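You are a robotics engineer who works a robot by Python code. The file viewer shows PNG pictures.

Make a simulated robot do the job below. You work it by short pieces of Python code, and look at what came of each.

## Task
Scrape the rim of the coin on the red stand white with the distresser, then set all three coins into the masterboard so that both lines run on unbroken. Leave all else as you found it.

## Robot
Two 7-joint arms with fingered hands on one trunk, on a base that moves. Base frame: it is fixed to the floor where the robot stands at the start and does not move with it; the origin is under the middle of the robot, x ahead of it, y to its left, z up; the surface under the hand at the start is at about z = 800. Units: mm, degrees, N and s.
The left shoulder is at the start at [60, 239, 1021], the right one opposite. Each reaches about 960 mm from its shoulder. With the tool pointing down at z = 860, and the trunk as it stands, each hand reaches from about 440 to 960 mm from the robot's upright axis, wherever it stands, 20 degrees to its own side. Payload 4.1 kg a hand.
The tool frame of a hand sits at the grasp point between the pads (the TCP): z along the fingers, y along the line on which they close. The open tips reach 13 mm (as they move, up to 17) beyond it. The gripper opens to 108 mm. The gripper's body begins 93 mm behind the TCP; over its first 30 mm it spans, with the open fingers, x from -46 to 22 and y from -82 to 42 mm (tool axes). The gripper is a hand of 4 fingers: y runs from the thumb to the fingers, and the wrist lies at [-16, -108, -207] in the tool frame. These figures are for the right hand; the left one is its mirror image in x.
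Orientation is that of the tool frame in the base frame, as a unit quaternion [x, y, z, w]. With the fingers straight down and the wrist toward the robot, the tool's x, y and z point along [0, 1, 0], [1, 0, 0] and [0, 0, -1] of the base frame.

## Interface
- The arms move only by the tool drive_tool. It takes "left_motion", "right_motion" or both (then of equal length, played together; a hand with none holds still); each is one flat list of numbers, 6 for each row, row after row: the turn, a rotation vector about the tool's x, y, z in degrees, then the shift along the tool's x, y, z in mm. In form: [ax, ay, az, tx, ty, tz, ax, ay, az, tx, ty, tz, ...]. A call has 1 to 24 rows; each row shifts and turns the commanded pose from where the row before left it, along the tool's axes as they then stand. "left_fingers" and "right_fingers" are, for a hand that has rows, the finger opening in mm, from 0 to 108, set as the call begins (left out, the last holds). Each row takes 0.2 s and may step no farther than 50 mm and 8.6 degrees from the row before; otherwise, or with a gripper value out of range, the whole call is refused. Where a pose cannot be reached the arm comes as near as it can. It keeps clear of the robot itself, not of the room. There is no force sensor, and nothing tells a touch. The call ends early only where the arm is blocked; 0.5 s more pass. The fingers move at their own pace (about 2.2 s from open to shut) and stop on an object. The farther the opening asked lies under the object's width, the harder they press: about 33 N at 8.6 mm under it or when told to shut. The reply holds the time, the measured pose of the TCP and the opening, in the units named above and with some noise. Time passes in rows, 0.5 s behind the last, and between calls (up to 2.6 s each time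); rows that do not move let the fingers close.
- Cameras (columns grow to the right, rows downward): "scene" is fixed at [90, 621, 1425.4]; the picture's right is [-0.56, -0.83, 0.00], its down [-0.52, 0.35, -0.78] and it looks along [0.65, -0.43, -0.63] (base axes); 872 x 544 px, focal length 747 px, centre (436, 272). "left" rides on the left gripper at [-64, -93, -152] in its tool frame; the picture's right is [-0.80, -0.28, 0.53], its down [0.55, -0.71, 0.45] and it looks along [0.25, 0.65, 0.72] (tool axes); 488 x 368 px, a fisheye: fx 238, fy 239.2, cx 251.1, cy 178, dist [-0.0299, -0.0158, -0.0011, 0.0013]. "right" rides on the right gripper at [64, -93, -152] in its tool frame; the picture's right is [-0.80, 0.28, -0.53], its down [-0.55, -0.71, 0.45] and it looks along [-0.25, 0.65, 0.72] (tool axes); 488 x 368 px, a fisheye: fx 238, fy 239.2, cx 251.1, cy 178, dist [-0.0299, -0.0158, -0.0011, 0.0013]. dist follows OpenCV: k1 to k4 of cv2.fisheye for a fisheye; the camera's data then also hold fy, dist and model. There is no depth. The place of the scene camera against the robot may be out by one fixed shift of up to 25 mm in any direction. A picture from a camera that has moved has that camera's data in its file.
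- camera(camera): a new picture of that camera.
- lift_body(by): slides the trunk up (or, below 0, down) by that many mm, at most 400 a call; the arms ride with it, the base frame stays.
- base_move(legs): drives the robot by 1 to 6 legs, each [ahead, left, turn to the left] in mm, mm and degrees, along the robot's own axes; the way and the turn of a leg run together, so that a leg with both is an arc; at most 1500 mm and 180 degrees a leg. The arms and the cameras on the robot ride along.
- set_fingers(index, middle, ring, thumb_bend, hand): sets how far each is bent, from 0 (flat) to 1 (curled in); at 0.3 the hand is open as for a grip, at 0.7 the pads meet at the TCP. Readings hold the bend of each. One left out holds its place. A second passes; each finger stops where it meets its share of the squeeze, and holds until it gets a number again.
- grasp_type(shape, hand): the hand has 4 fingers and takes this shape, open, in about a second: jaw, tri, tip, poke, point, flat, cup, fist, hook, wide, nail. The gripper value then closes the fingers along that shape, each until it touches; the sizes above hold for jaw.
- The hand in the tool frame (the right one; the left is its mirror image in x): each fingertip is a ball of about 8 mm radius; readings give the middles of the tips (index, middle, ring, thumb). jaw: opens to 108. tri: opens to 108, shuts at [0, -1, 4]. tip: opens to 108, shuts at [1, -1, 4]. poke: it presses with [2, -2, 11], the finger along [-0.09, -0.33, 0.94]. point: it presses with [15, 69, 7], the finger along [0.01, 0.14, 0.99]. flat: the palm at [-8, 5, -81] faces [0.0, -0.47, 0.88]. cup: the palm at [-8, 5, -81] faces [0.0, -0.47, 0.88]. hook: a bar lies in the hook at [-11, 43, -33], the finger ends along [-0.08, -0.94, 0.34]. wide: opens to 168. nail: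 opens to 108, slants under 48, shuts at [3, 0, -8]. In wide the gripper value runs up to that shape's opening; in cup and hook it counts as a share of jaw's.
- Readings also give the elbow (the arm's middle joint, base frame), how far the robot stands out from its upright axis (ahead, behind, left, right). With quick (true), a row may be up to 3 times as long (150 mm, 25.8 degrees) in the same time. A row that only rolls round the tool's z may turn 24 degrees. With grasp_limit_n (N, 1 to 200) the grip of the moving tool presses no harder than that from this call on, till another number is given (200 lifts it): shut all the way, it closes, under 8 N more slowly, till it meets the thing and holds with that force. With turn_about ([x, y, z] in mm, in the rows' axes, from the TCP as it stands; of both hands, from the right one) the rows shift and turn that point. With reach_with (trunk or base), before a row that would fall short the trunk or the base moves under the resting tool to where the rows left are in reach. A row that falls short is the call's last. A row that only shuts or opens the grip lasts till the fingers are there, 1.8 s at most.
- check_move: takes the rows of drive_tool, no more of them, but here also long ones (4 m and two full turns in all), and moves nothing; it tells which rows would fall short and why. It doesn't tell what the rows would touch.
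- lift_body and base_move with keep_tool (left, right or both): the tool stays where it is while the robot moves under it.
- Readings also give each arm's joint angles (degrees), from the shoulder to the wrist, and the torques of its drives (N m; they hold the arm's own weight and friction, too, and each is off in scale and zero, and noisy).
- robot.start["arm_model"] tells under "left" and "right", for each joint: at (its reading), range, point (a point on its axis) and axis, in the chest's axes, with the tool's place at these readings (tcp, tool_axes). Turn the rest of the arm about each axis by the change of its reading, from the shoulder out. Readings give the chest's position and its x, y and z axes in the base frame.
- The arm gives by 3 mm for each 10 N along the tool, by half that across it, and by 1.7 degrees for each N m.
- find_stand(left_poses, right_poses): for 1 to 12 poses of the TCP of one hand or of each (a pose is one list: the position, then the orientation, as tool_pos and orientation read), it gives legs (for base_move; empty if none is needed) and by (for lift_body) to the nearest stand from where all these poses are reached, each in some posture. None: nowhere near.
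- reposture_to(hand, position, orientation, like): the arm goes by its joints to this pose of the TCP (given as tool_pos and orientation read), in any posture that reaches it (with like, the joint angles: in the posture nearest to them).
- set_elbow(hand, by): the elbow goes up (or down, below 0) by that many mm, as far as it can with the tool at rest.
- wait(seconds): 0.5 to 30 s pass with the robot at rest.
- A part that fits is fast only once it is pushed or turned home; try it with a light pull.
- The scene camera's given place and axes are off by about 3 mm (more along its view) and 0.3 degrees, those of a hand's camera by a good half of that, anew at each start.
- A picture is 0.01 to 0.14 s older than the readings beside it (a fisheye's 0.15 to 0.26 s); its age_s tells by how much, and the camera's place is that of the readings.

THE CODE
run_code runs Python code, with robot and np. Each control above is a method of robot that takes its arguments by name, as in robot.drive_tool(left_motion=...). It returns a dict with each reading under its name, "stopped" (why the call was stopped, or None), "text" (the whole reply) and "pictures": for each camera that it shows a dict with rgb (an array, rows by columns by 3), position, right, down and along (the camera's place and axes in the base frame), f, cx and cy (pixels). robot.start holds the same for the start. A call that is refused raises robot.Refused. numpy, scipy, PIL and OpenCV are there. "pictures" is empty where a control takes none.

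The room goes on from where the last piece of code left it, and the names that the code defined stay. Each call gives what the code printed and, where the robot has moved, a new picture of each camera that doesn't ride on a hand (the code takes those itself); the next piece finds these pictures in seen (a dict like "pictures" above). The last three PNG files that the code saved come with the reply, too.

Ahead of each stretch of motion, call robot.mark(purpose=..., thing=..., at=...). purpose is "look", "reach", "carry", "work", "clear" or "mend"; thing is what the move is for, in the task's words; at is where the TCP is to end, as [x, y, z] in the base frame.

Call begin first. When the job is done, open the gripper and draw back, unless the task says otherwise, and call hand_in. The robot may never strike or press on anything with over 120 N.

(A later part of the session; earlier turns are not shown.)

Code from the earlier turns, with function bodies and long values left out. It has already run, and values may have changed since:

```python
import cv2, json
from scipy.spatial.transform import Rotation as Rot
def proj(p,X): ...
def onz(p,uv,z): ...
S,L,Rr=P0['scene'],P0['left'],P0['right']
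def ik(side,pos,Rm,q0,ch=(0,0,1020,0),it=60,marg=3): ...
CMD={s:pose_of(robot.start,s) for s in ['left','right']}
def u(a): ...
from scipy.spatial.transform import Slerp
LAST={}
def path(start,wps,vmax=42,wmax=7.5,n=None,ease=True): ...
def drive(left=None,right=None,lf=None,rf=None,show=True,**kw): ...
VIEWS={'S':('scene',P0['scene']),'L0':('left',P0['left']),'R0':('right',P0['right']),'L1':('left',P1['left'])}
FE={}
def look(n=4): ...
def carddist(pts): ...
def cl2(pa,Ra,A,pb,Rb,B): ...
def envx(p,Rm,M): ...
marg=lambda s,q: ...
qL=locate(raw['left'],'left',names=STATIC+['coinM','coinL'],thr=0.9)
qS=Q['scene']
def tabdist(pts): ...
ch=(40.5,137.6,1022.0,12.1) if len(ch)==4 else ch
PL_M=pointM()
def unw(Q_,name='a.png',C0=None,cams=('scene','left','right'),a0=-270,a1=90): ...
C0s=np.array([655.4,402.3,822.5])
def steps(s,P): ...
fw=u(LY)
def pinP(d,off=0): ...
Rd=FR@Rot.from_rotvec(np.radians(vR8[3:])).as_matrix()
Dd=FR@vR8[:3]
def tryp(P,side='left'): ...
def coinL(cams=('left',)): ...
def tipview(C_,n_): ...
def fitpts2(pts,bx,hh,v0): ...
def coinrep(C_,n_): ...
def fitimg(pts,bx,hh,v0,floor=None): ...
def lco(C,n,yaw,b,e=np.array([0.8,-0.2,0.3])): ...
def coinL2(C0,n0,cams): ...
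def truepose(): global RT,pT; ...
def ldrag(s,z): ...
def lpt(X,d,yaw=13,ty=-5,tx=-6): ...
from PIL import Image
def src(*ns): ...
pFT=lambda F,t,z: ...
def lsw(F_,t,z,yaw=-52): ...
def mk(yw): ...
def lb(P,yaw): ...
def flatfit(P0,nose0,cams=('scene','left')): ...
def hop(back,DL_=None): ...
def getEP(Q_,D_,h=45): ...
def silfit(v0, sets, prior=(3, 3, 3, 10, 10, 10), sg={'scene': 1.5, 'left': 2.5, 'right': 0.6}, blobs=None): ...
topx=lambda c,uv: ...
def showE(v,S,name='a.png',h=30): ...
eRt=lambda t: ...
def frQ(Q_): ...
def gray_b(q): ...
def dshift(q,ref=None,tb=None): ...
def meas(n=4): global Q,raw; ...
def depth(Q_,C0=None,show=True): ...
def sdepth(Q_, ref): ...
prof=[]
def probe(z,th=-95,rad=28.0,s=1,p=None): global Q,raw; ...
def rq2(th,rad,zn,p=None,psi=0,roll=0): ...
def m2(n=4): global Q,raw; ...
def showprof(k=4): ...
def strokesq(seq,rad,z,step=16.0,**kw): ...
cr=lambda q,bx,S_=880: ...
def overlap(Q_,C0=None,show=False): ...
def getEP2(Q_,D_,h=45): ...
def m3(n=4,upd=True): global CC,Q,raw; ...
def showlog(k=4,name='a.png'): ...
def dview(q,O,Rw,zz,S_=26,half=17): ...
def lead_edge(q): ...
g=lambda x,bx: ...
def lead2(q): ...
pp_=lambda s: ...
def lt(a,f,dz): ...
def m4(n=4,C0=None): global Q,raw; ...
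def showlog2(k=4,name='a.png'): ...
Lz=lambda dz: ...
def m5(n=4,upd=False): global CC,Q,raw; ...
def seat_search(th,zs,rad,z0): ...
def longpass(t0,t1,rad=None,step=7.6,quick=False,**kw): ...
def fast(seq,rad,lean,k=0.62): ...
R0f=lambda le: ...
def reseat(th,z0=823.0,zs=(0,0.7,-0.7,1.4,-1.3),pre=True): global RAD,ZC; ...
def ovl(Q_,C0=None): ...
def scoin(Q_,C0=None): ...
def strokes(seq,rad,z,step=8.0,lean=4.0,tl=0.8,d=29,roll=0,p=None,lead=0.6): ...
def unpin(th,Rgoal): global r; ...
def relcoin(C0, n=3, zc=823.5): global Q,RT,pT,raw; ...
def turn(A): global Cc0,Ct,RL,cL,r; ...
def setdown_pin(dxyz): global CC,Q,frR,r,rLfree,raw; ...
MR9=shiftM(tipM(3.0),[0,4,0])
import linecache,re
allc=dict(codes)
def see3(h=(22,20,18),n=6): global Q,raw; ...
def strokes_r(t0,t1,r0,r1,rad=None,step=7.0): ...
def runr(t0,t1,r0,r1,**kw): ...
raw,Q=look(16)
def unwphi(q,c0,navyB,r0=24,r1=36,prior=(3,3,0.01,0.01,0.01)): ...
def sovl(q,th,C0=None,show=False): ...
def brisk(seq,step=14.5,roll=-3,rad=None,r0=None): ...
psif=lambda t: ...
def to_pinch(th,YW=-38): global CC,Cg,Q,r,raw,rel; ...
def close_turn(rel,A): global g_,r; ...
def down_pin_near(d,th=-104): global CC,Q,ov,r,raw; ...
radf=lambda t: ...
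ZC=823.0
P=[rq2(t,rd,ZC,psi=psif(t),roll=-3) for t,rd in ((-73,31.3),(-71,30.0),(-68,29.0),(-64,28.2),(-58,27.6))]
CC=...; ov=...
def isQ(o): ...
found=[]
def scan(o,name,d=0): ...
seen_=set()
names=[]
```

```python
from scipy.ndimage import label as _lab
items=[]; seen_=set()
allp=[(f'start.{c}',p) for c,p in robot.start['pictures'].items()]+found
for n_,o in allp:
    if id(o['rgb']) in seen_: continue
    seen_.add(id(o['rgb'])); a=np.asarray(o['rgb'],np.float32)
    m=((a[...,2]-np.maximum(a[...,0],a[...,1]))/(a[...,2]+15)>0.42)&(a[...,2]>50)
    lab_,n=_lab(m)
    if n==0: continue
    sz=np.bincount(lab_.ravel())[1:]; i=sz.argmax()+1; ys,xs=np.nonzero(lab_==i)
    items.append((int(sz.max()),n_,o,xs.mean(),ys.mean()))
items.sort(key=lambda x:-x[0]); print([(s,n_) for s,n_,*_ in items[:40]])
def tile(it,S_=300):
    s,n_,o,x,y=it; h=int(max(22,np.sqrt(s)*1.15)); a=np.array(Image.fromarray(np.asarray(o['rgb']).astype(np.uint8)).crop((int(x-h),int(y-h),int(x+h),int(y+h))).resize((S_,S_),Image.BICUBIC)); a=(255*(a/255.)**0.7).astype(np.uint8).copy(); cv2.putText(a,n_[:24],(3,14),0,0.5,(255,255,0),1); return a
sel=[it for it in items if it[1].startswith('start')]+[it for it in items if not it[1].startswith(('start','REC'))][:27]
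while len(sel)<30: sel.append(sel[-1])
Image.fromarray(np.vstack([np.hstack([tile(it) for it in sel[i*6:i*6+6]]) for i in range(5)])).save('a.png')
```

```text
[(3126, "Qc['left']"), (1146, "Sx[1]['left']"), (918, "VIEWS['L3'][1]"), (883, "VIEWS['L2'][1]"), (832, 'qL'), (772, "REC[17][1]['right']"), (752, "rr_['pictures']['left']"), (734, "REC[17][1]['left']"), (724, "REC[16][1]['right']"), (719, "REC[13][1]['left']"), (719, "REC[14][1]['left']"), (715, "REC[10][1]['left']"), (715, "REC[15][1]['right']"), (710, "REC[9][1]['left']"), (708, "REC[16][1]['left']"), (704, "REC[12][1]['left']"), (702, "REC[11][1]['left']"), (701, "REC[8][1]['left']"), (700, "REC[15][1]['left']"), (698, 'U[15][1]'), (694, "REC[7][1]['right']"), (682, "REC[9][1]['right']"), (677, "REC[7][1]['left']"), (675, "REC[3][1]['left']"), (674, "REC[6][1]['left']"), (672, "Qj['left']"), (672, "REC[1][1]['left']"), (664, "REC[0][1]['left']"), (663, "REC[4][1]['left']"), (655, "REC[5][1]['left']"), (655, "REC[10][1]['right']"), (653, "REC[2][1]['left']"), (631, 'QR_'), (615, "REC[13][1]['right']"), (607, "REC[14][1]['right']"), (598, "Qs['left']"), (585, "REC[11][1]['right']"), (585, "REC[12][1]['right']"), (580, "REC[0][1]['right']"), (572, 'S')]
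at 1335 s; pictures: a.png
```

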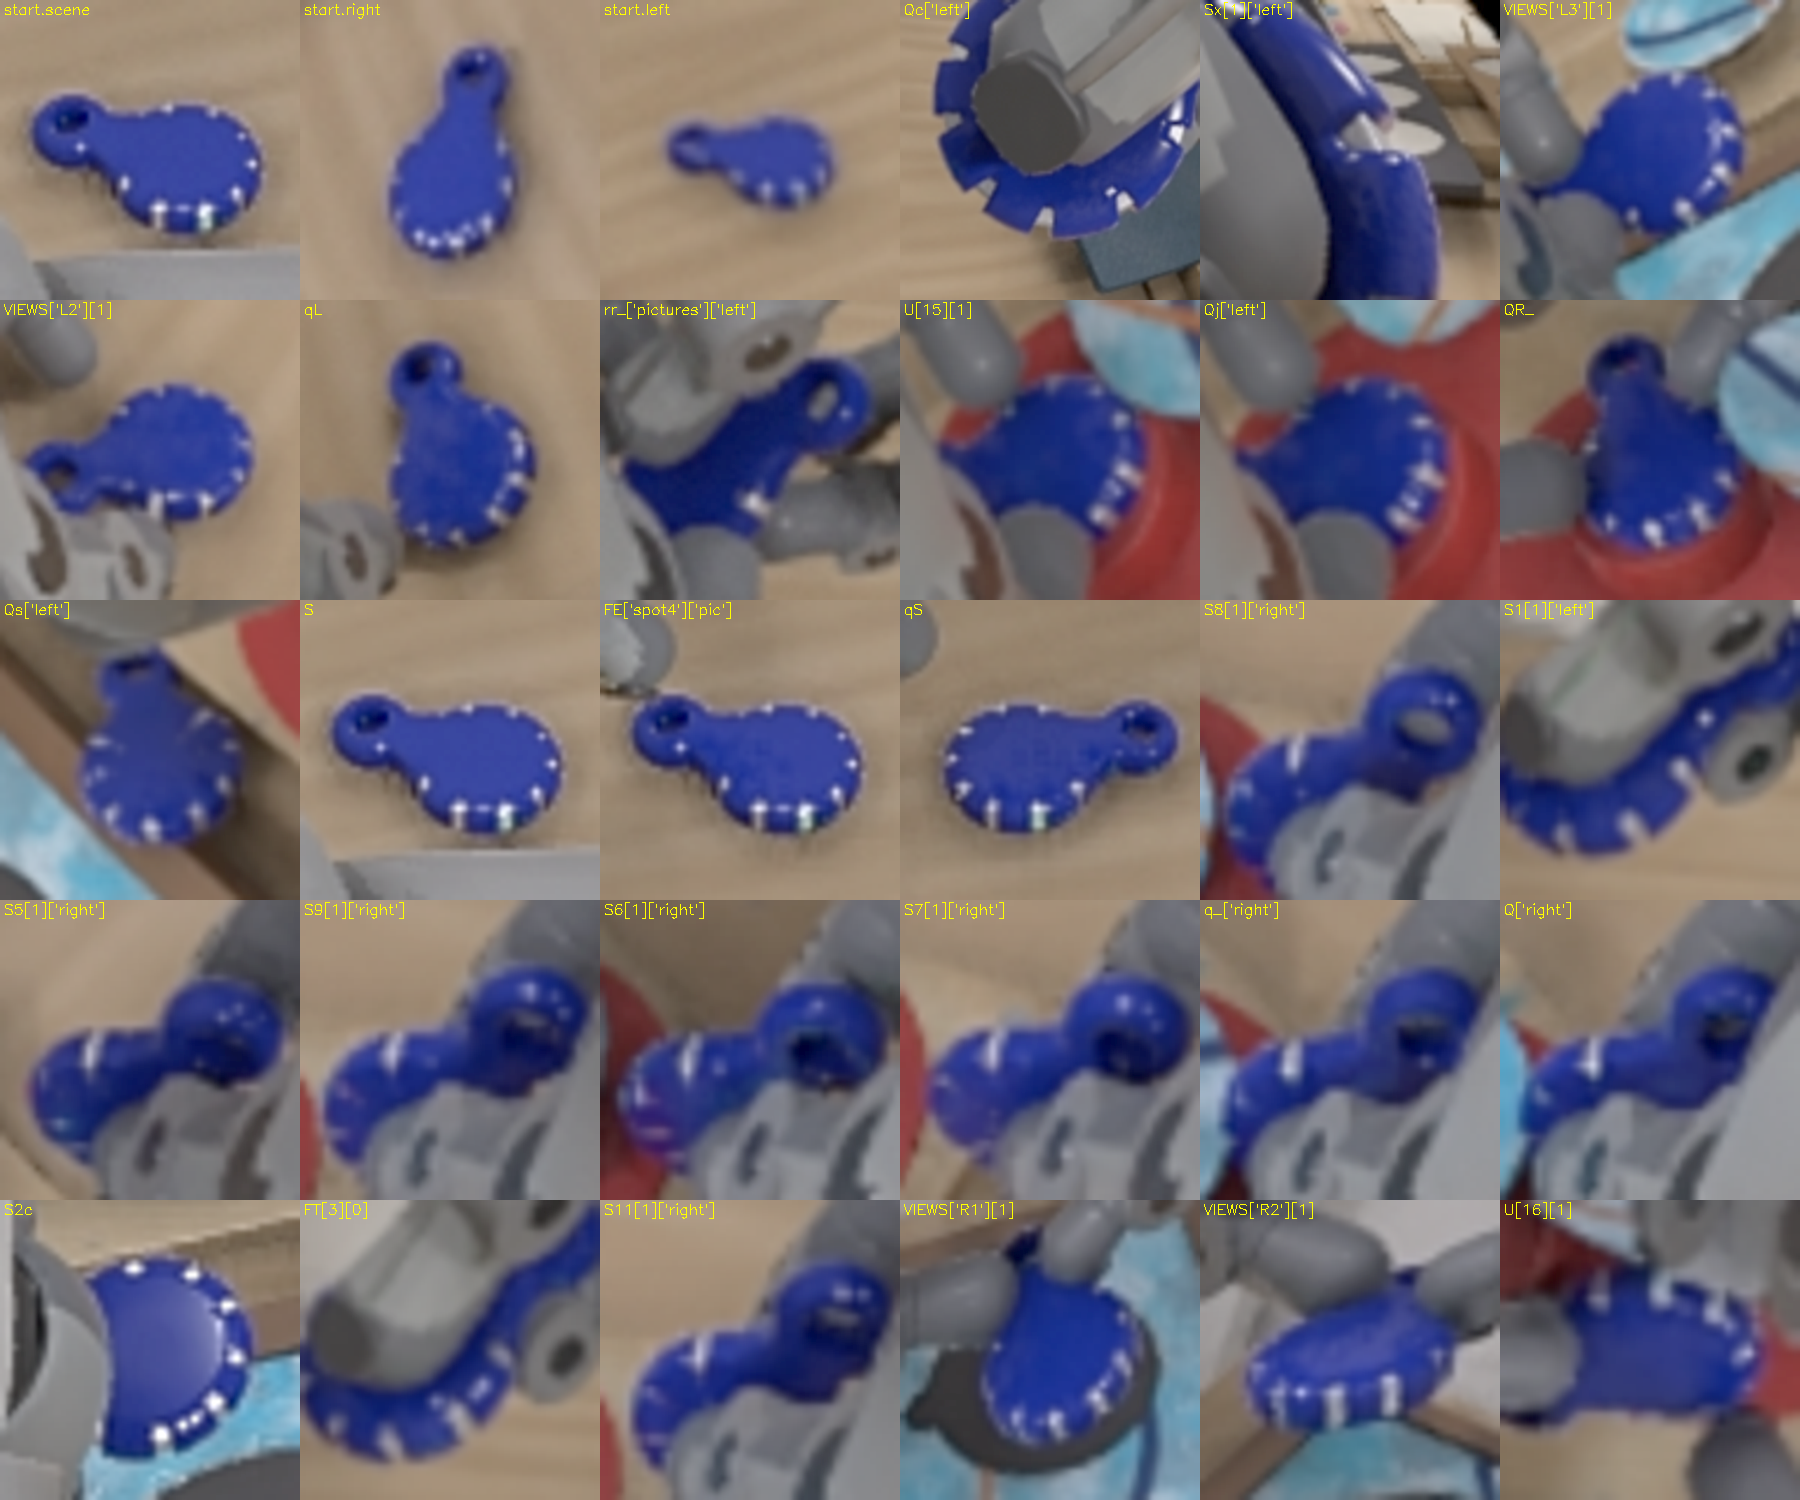

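```python
def bigtile(it,h,S_=900,dx=0,dy=0):
    s,n_,o,x,y=it; x+=dx; y+=dy; a=np.array(Image.fromarray(np.asarray(o['rgb']).astype(np.uint8)).crop((int(x-h),int(y-h),int(x+h),int(y+h))).resize((S_,S_),Image.BICUBIC)); return (255*(a/255.)**0.7).astype(np.uint8)
Image.fromarray(np.hstack([bigtile(items[0],72,dx=0,dy=-15),bigtile(items[1],45)])).save('a.png')
```

```text
at 1335 s; pictures: a.png
```

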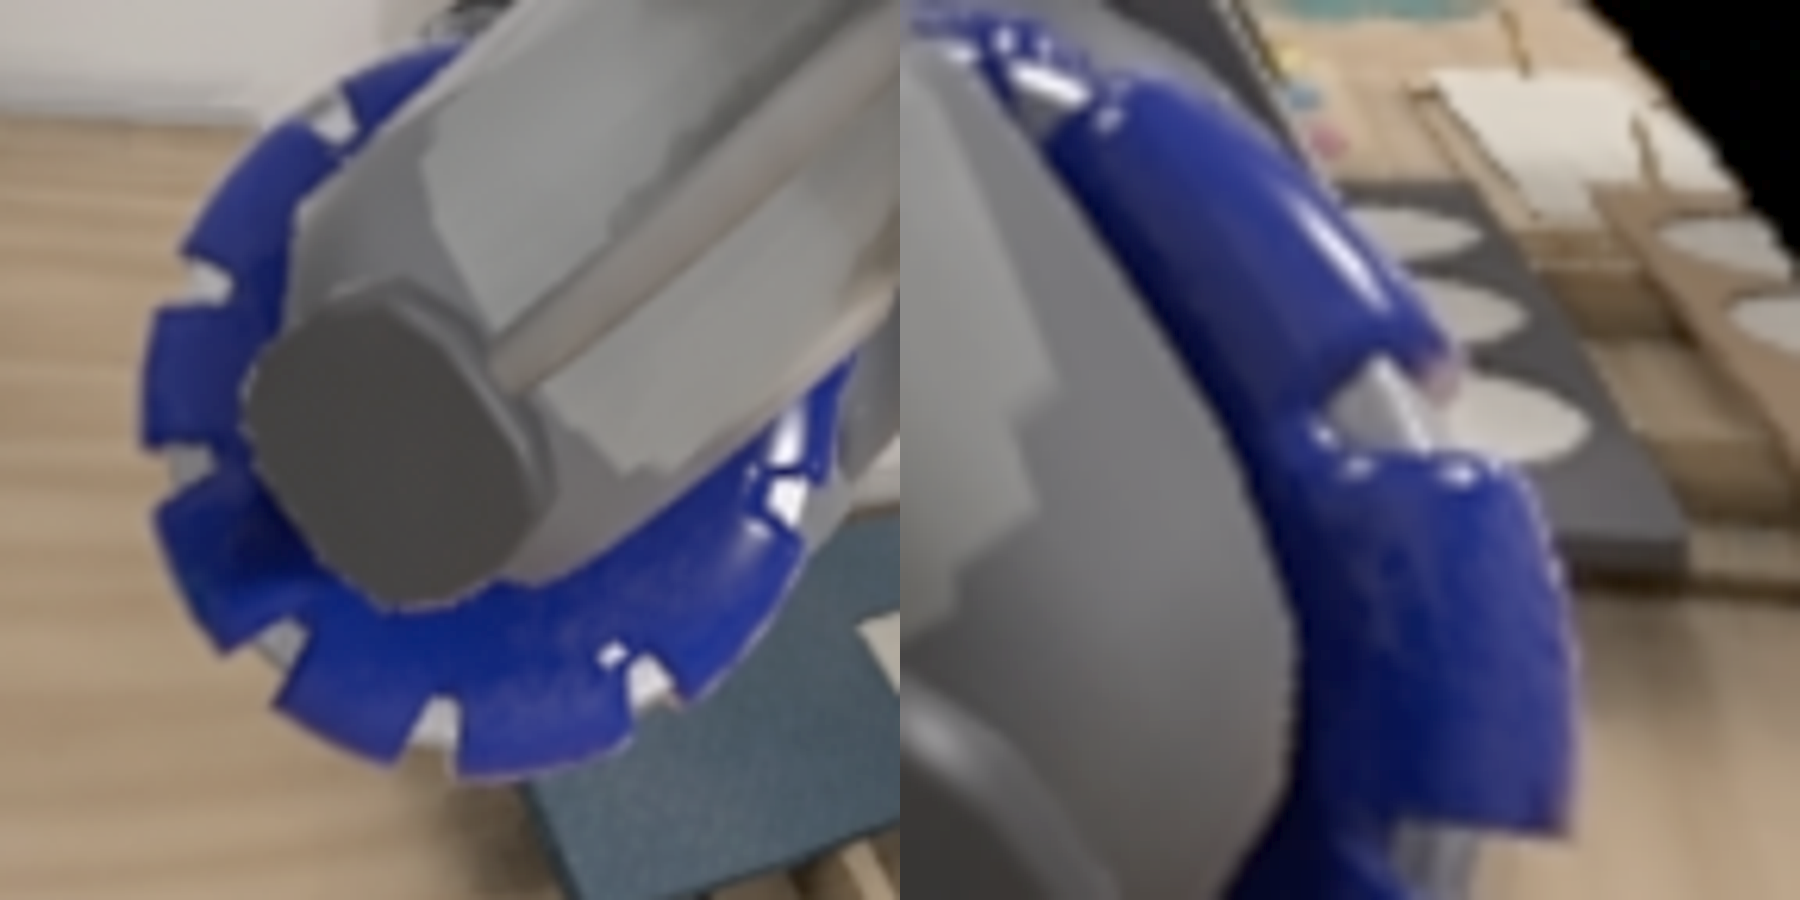

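```python
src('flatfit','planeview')
def rect(q,C,nose,z=806.0,s=12,h=(-40,22,-22,22)):
    ex=u(nose); ey=u(nose+90); xs=np.arange(h[0],h[1],1/s); ys=np.arange(h[3],h[2],-1/s); X,Y=np.meshgrid(xs,ys)
    P_=np.array([C[0],C[1],z])+X[...,None]*ex+Y[...,None]*ey; uv=proj(q,P_.reshape(-1,3)).reshape(*X.shape,2).astype(np.float32)
    a=cv2.remap(np.asarray(q['rgb'],np.float32),uv[...,0],uv[...,1],cv2.INTER_CUBIC); return (255*(np.clip(a,0,255)/255.)**0.7).astype(np.uint8)
def autorect(q,z=806.0):
    a=np.asarray(q['rgb'],np.float32); m=((a[...,2]-np.maximum(a[...,0],a[...,1]))/(a[...,2]+15)>0.35)&(a[...,2]>50); lab_,n=_lab(m); i=np.bincount(lab_.ravel())[1:].argmax()+1; ys,xs=np.nonzero(lab_==i)
    P_=np.array([onz(q,(x,y),z-2) for x,y in zip(xs,ys)]).reshape(-1,3)[:,:2]; c=P_.mean(0); w_,V=np.linalg.eigh(np.cov((P_-c).T)); d=V[:,1]
    if np.mean(((P_-c)@d)**3)>0: d=-d
    nose=np.degrees(np.arctan2(d[1],d[0])); print(c.round(1),round(nose)); return rect(q,c+5.5*d,nose,z)
ims=[]
for q in (S,FE['spot4']['pic'],robot.start['pictures']['right'],qS,qL,VIEWS['L2'][1]):
    try: ims.append(autorect(q))
    except Exception as e: print(e); ims.append(ims[-1]*0)
Image.fromarray(np.vstack([np.hstack(ims[i*2:i*2+2]) for i in range(3)])).save('a.png')
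```

```text
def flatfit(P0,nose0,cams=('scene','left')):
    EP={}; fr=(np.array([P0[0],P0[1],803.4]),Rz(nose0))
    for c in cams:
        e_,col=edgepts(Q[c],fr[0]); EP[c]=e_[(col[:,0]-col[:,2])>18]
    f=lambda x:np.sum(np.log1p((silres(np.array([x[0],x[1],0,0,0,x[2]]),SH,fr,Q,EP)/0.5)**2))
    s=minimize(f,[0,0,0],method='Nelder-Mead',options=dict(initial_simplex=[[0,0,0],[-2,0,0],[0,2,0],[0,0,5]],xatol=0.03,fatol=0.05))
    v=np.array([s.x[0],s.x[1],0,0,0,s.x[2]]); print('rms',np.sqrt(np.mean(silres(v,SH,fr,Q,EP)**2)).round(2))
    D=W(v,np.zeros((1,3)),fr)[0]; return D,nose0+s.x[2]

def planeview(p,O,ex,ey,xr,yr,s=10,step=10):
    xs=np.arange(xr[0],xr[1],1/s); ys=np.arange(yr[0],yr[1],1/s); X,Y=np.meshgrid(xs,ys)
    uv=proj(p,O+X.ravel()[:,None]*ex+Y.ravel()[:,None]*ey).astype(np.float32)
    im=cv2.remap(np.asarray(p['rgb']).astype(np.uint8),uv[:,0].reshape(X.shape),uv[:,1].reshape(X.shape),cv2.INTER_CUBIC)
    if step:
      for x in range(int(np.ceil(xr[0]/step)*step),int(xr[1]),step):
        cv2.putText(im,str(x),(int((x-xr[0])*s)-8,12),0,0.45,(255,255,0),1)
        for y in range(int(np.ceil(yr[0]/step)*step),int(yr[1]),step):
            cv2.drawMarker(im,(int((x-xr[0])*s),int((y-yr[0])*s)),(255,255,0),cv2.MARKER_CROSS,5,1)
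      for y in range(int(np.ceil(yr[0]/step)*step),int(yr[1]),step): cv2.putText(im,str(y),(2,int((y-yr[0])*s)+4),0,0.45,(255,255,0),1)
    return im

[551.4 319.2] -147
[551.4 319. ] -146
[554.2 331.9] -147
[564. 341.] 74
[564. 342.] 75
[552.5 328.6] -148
at 1335 s; pictures: a.png
```

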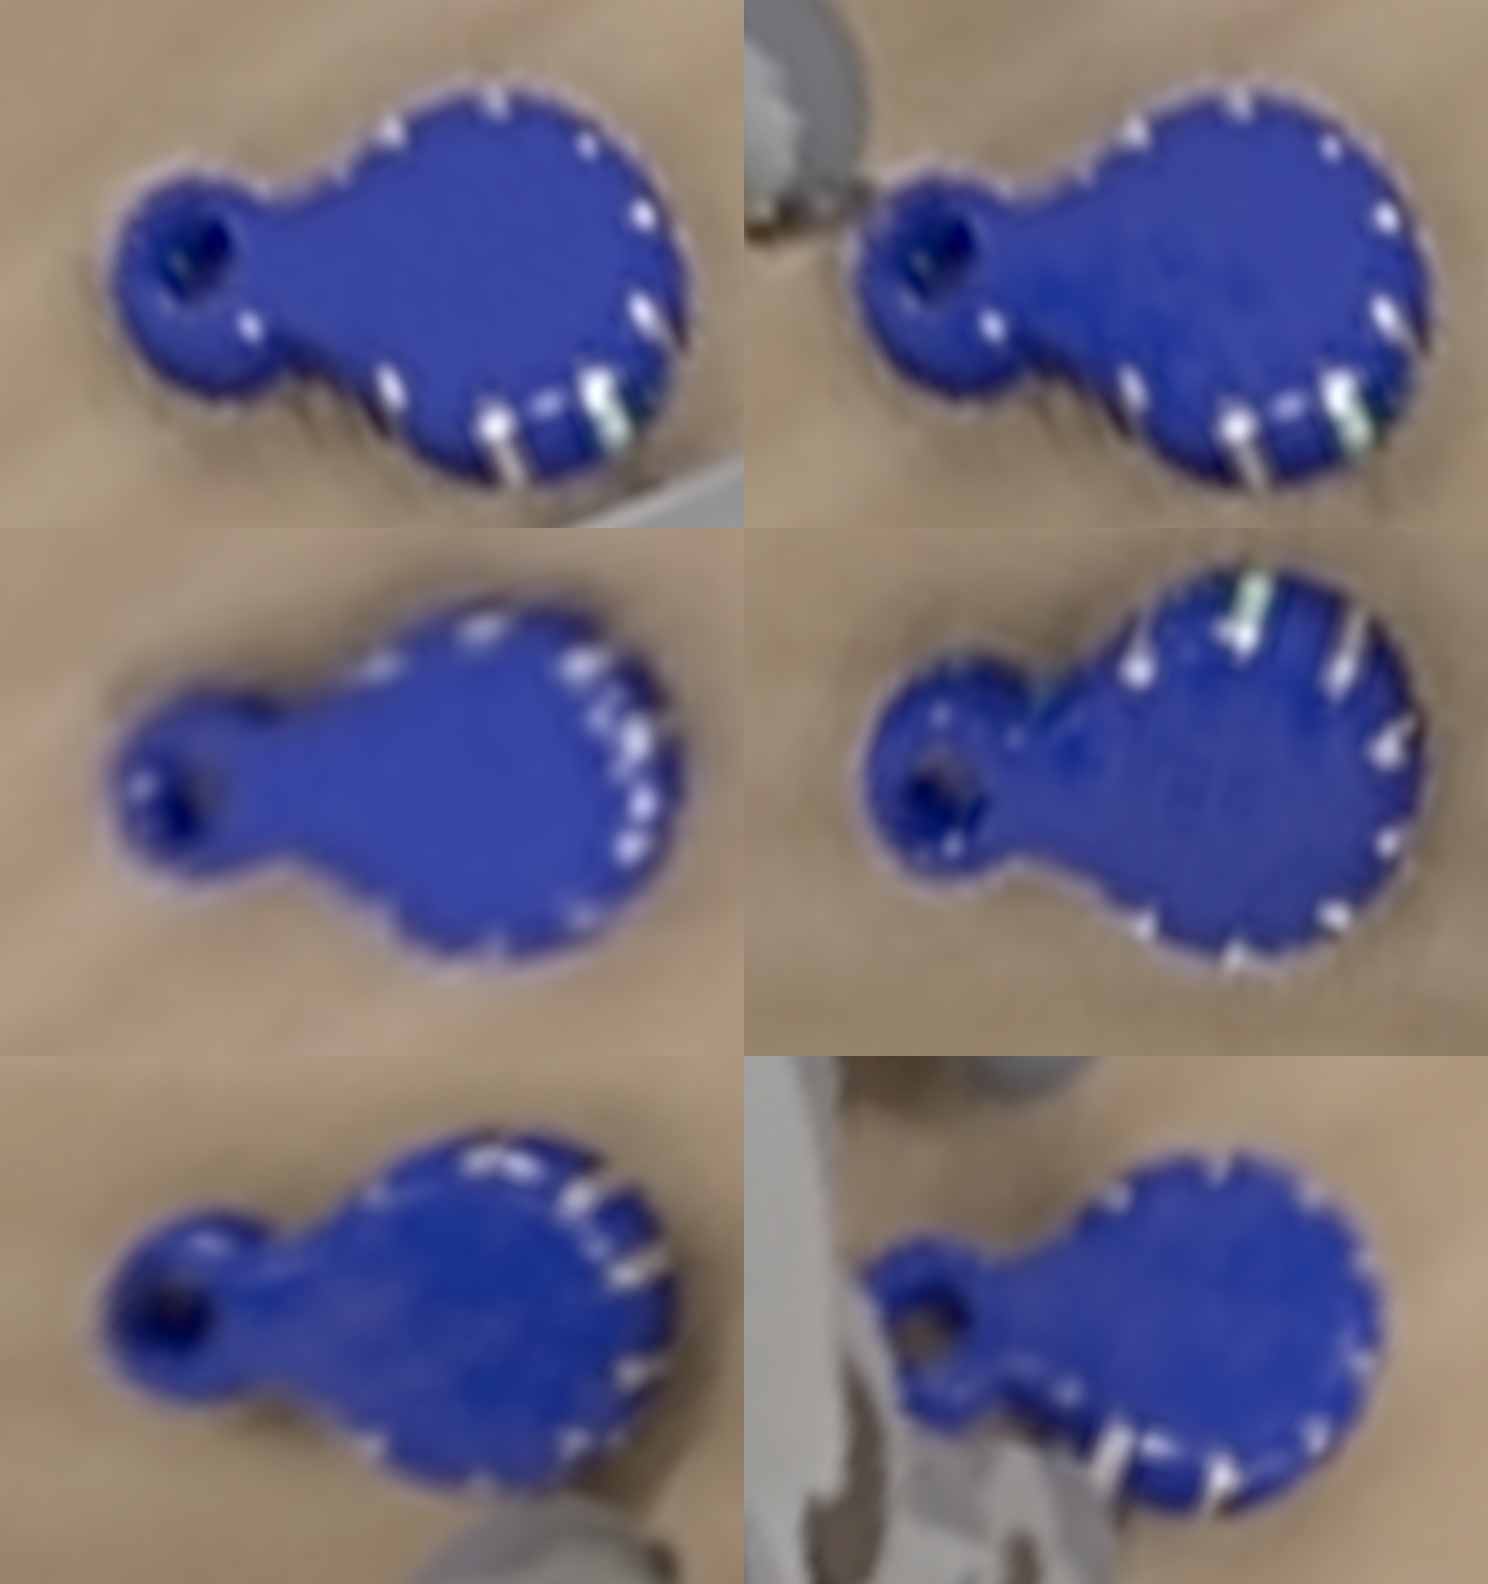

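```python
print([(round(p[0],1),round(p[1],2)) for p in prof]); print(allc[594][1000:])
ims=[]
for z,d,q_ in prof[:8]:
    a=np.array(Image.fromarray(q_['scene']['rgb']).crop((340,325,380,365)).resize((450,450),Image.BICUBIC)); b=np.array(Image.fromarray(q_['right']['rgb']).crop((205,200,255,250)).resize((450,450),Image.BICUBIC))
    a=np.vstack([a,b]); a=(255*(a/255.)**0.6).astype(np.uint8).copy(); cv2.putText(a,f'{z} {d:.2f}',(5,25),0,0.8,(255,255,0),2); ims.append(a)
Image.fromarray(np.hstack(ims[:4])).save('a.png'); Image.fromarray(np.hstack(ims[4:8])).save('b.png')
```

```text
[(825.6, np.float64(0.86)), (824.4, np.float64(0.59)), (823.5, np.float64(1.59)), (822.0, np.float64(-0.45)), (0, np.float64(1.56)), (0, np.float64(1.82)), (0, np.float64(2.29)), (0, np.float64(2.37))]
ack([np.array(Image.fromarray(q_[c]['rgb']).crop(bx).resize((450,450),Image.BICUBIC)) for _,_,q_ in prof[-k:]]) for c,bx in (('scene',(335,325,380,370)),('right',(198,195,253,250)))])).save('a.png')
r=drive(right=[rq(-92,31.5,822.6),rq(-90,31.5,823.4),rq(-91,29.8,823.4),rq(-93,28.6,823.4),rq(-95,28,823.4)],show=False); m2()
for roll in (0,4,-4):
    L,R_=strokes([-95,-116,-74,-95],27.3,823.3,step=7.2,roll=roll)
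    r=drive(L,R_,show=False); print('roll',roll,end=' '); m2()
showprof()
at 1335 s; pictures: a.png, b.png
```

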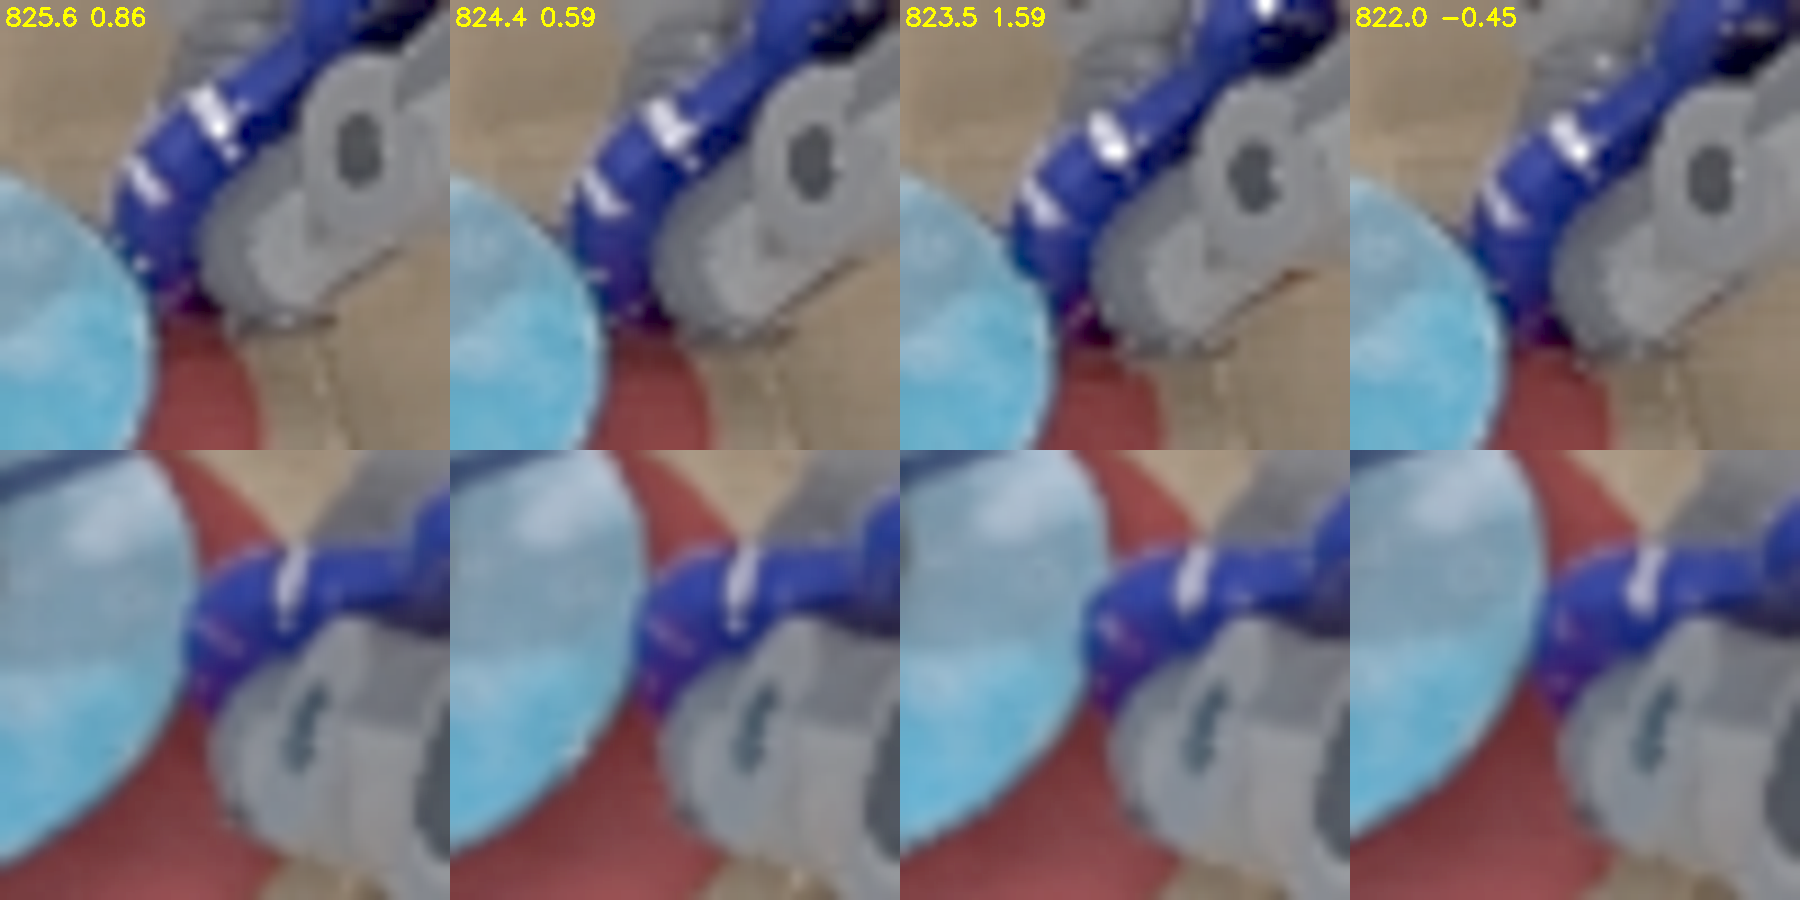

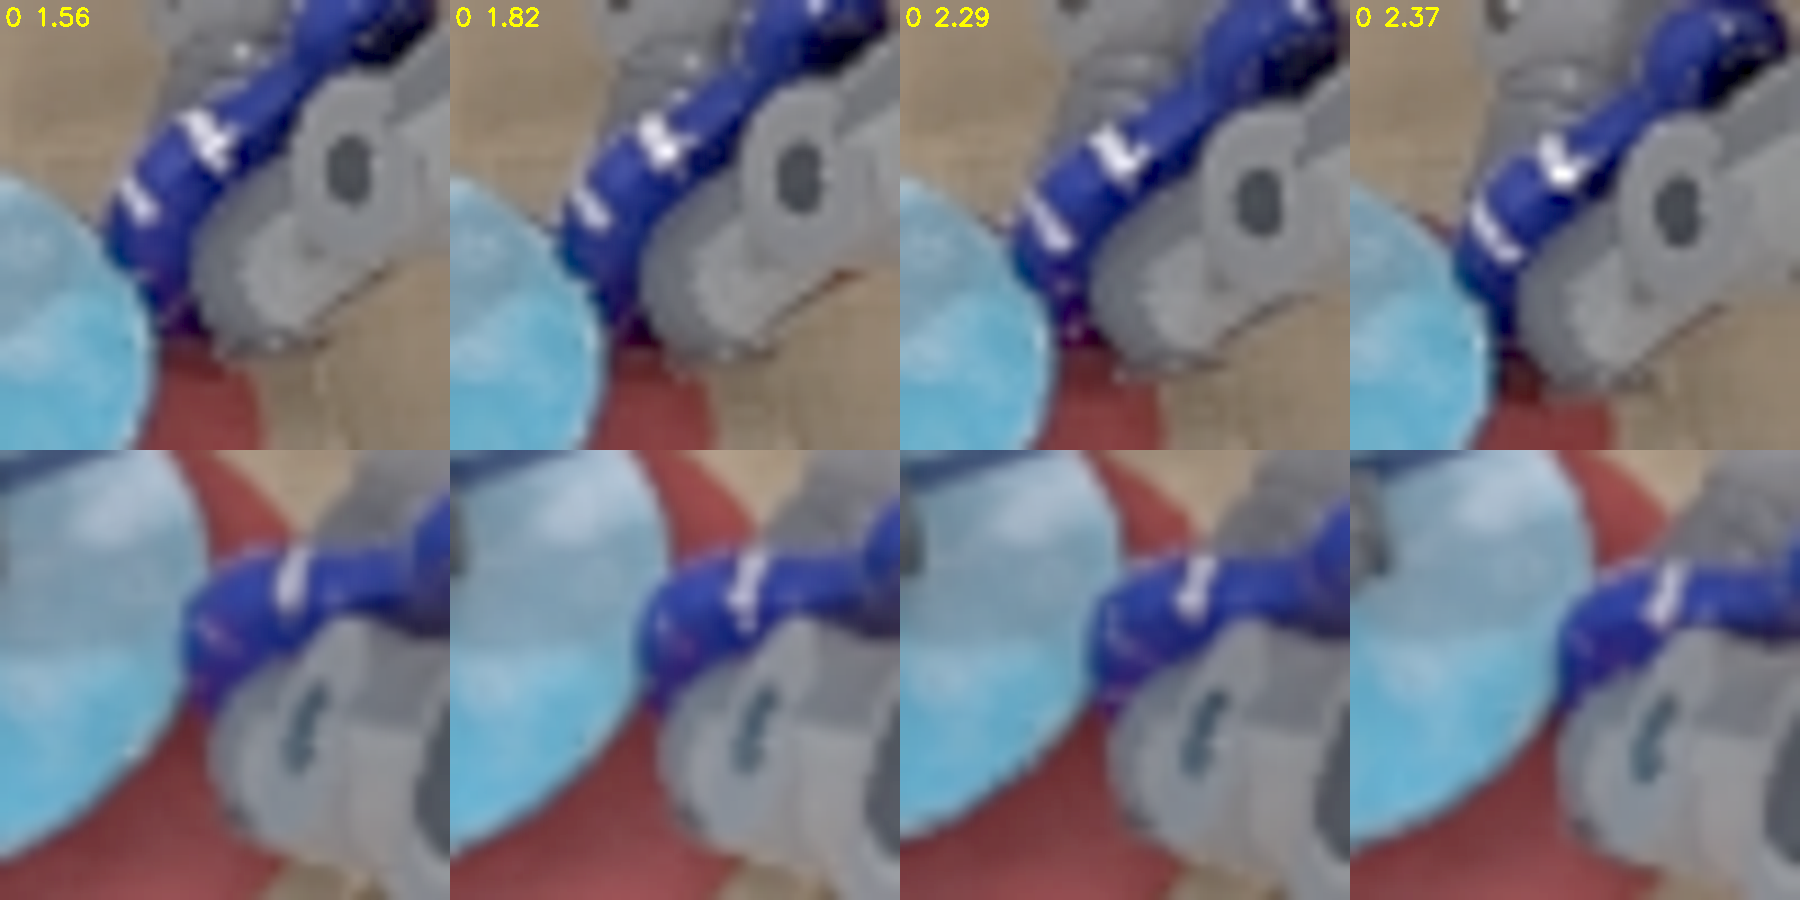

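```python
st=robot.start['pictures']
Image.fromarray(st['scene']['rgb']).resize((1744,1088),Image.LANCZOS).save('a.png')
Image.fromarray(np.hstack([cv2.resize(st[c]['rgb'],None,fx=1.9,fy=1.9,interpolation=cv2.INTER_CUBIC) for c in ('left','right')])).save('b.png')
raw,Q=look(4)
Image.fromarray(np.hstack([cv2.resize(Q[c]['rgb'],None,fx=1.9,fy=1.9,interpolation=cv2.INTER_CUBIC) for c in ('left','right')])).save('c.png')
```

```text
at 1335 s; pictures: a.png, b.png, c.png
```

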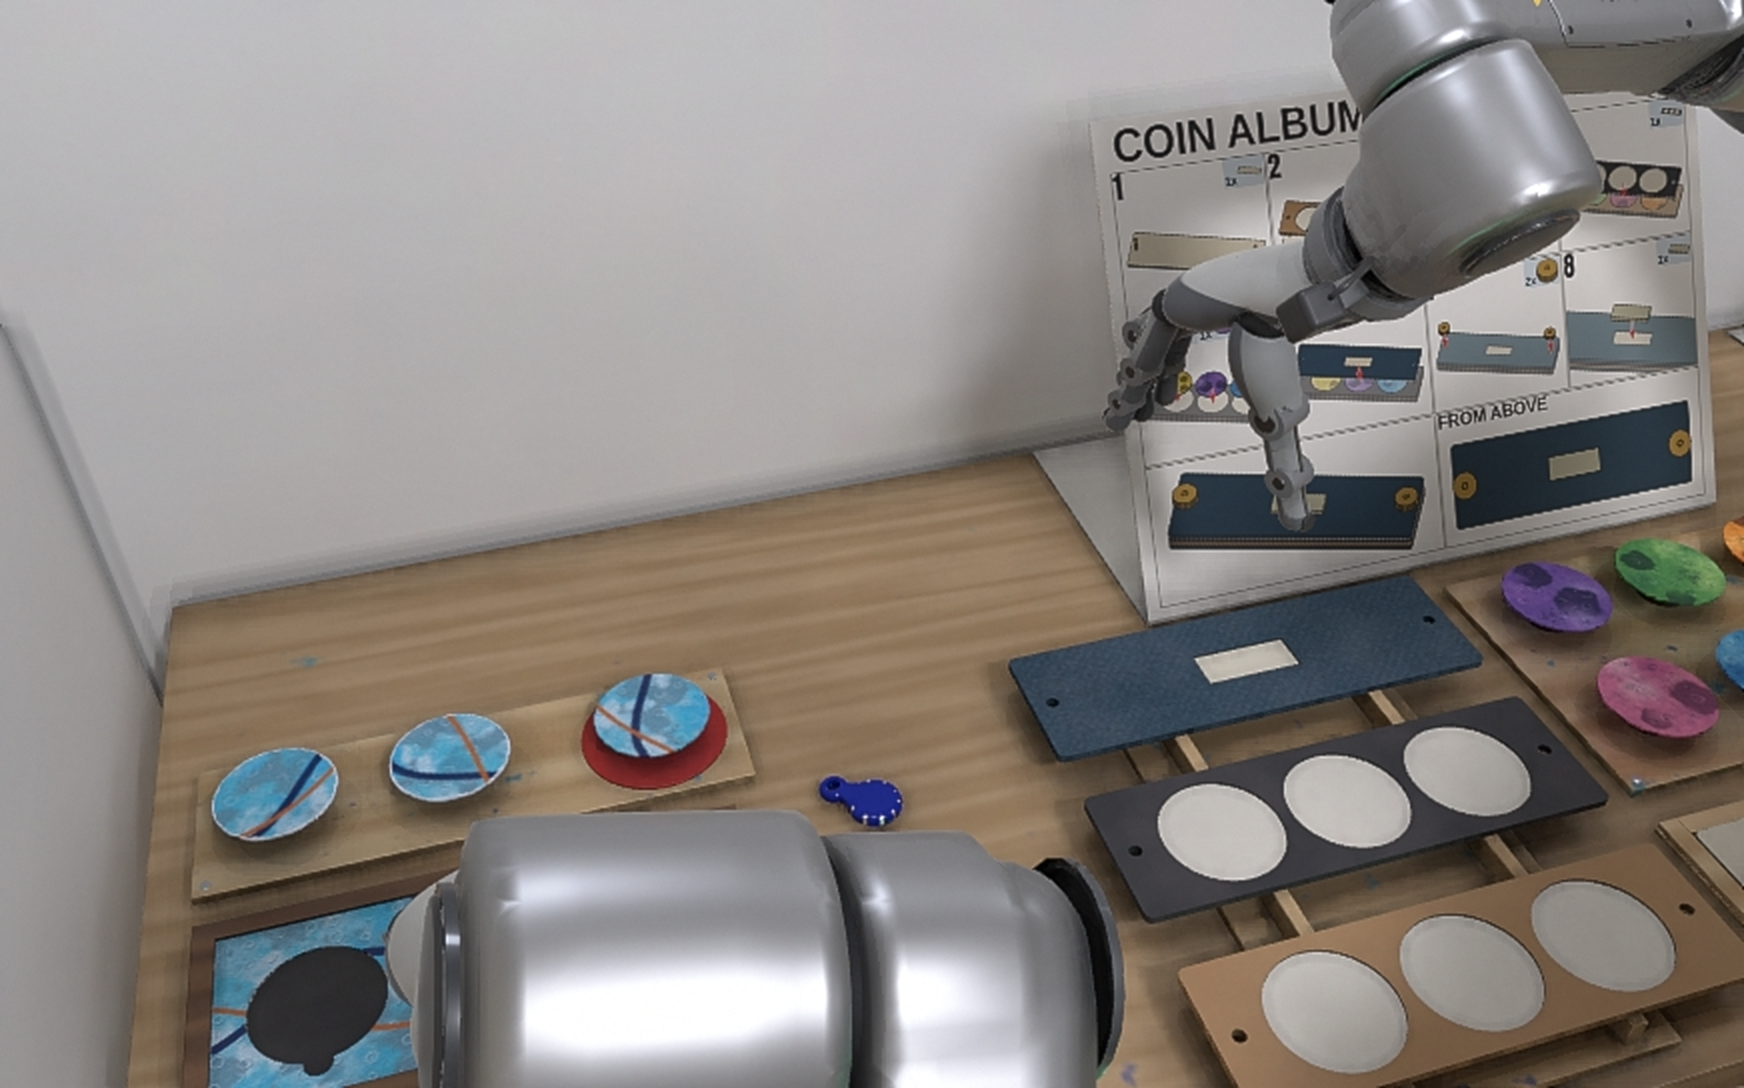

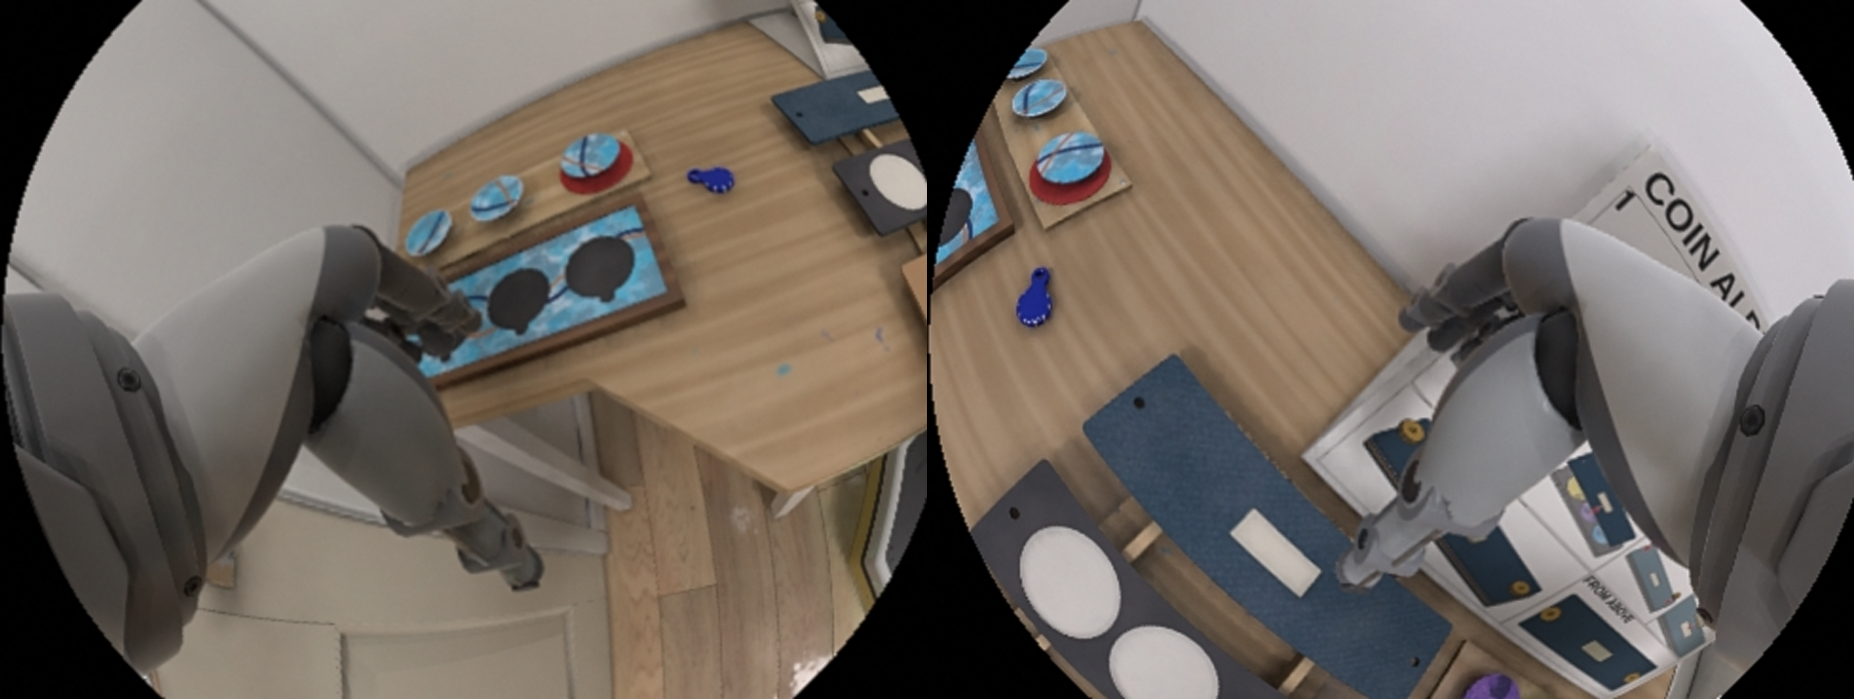

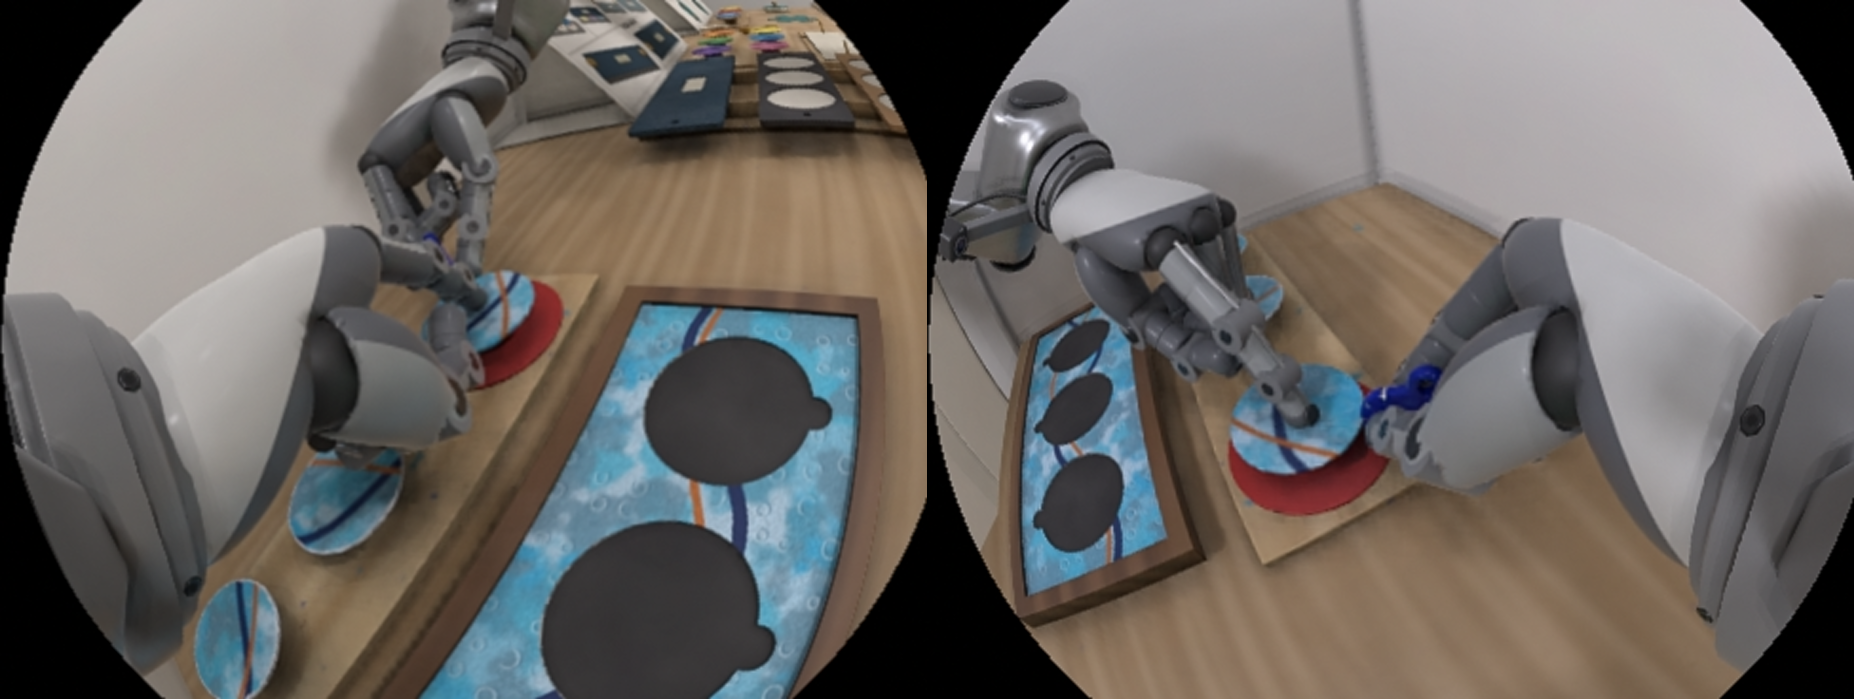

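```python
AZR=33.6; DC_=np.array([544.0,318.5,0]); NOSE=DC_-13*u(AZR)
Dd_now=Dd-2.3*Rd[:,0]
def lay(al,dz,sh=0):
    a=np.radians(al); Z=np.array([0,0,1.]); n=-np.cos(a)*Z-np.sin(a)*u(AZR); f=np.cos(a)*u(AZR)-np.sin(a)*Z
    zd=-f; Rw=np.stack([n,np.cross(zd,n),zd],1); Rm=Rw@Rd.T
    D=NOSE+(15*np.sin(a)+sh)*u(AZR)+[0,0,800+15*np.cos(a)+2*np.sin(a)+dz]
    return D-Rm@Dd_now,Rm
print(lay(20,0)[0],lay(20,0)[1].round(2))
c0=CMD['right']; th=-57
w1=(c0[0]+4*u(th),c0[1]); w2=(c0[0]+9*u(th)+[0,0,1],c0[1]); sl=Slerp([0,1],Rot.from_matrix([c0[1],lay(20,0)[1]]))
w3=(np.array([640,330,842.]),sl(0.35).as_matrix())
Rr=[w1,w2]+path(w2,[w3,lay(20,22)],vmax=22,wmax=6)
q=np.array(LAST['r']['right_joint angles'],float)
for x in Rr+[lay(20,0),lay(16,4,28)]:
    q,e,pt=ik('right',*x,q,ch); print(x[0].round(),round(e,1),marg('right',q),carddist(pt),tabdist(pt),envx(*x,MR9),cl2(*pinP(17),PL_M,*x,MR9)[0])
print(tryp(Rr+[lay(20,0),lay(16,4,28)],'right'),steps('right',Rr))
```

```text
[535.5 309.3 817.6] [[-0.5  0.8 -0.2]
 [ 0.9  0.5 -0. ]
 [ 0.1 -0.1 -1. ]]
[683. 358. 824.] 0.3 18 82 126 (np.float64(7.2), 'plank', 'thumb') 34.9
[686. 353. 825.] 0.1 18 79 127 (np.float64(8.2), 'plank', 'thumb') 39.9
[680. 350. 828.] 0.1 19 88 135 (np.float64(11.2), 'plank', 'thumb') 41.4
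[668. 343. 834.] 0.1 22 104 153 (np.float64(18.1), 'plank', 'thumb') 44.9
[651. 334. 841.] 0.2 19 123 173 (np.float64(24.8), 'plank', 'index') 50.2
[634. 328. 842.] 0.2 14 142 186 (np.float64(29.5), 'plank', 'index') 56.6
[616. 323. 842.] 0.1 10 162 197 (np.float64(30.9), 'table', 'index') 65.1
[597. 318. 842.] 0.1 6 184 206 (np.float64(30.3), 'table', 'index') 73.7
[578. 314. 841.] 0.3 3 207 214 (np.float64(29.4), 'table', 'index') 81.6
[558. 311. 841.] 0.2 3 230 221 (np.float64(28.2), 'table', 'index') 89.8
[543. 310. 840.] 0.2 3 249 224 (np.float64(27.0), 'table', 'index') 97.6
[535. 309. 840.] 0.1 3 258 226 (np.float64(26.3), 'album', 'thumb') 101.7
[535. 309. 818.] 0.0 4 248 204 (np.float64(4.4), 'table', 'index') 95.3
[558. 324. 821.] 0.0 3 245 202 (np.float64(9.1), 'table', 'index') 74.3
every row is in reach (np.float64(5.1), np.float64(20.1))
at 1335 s; pictures: scene
```

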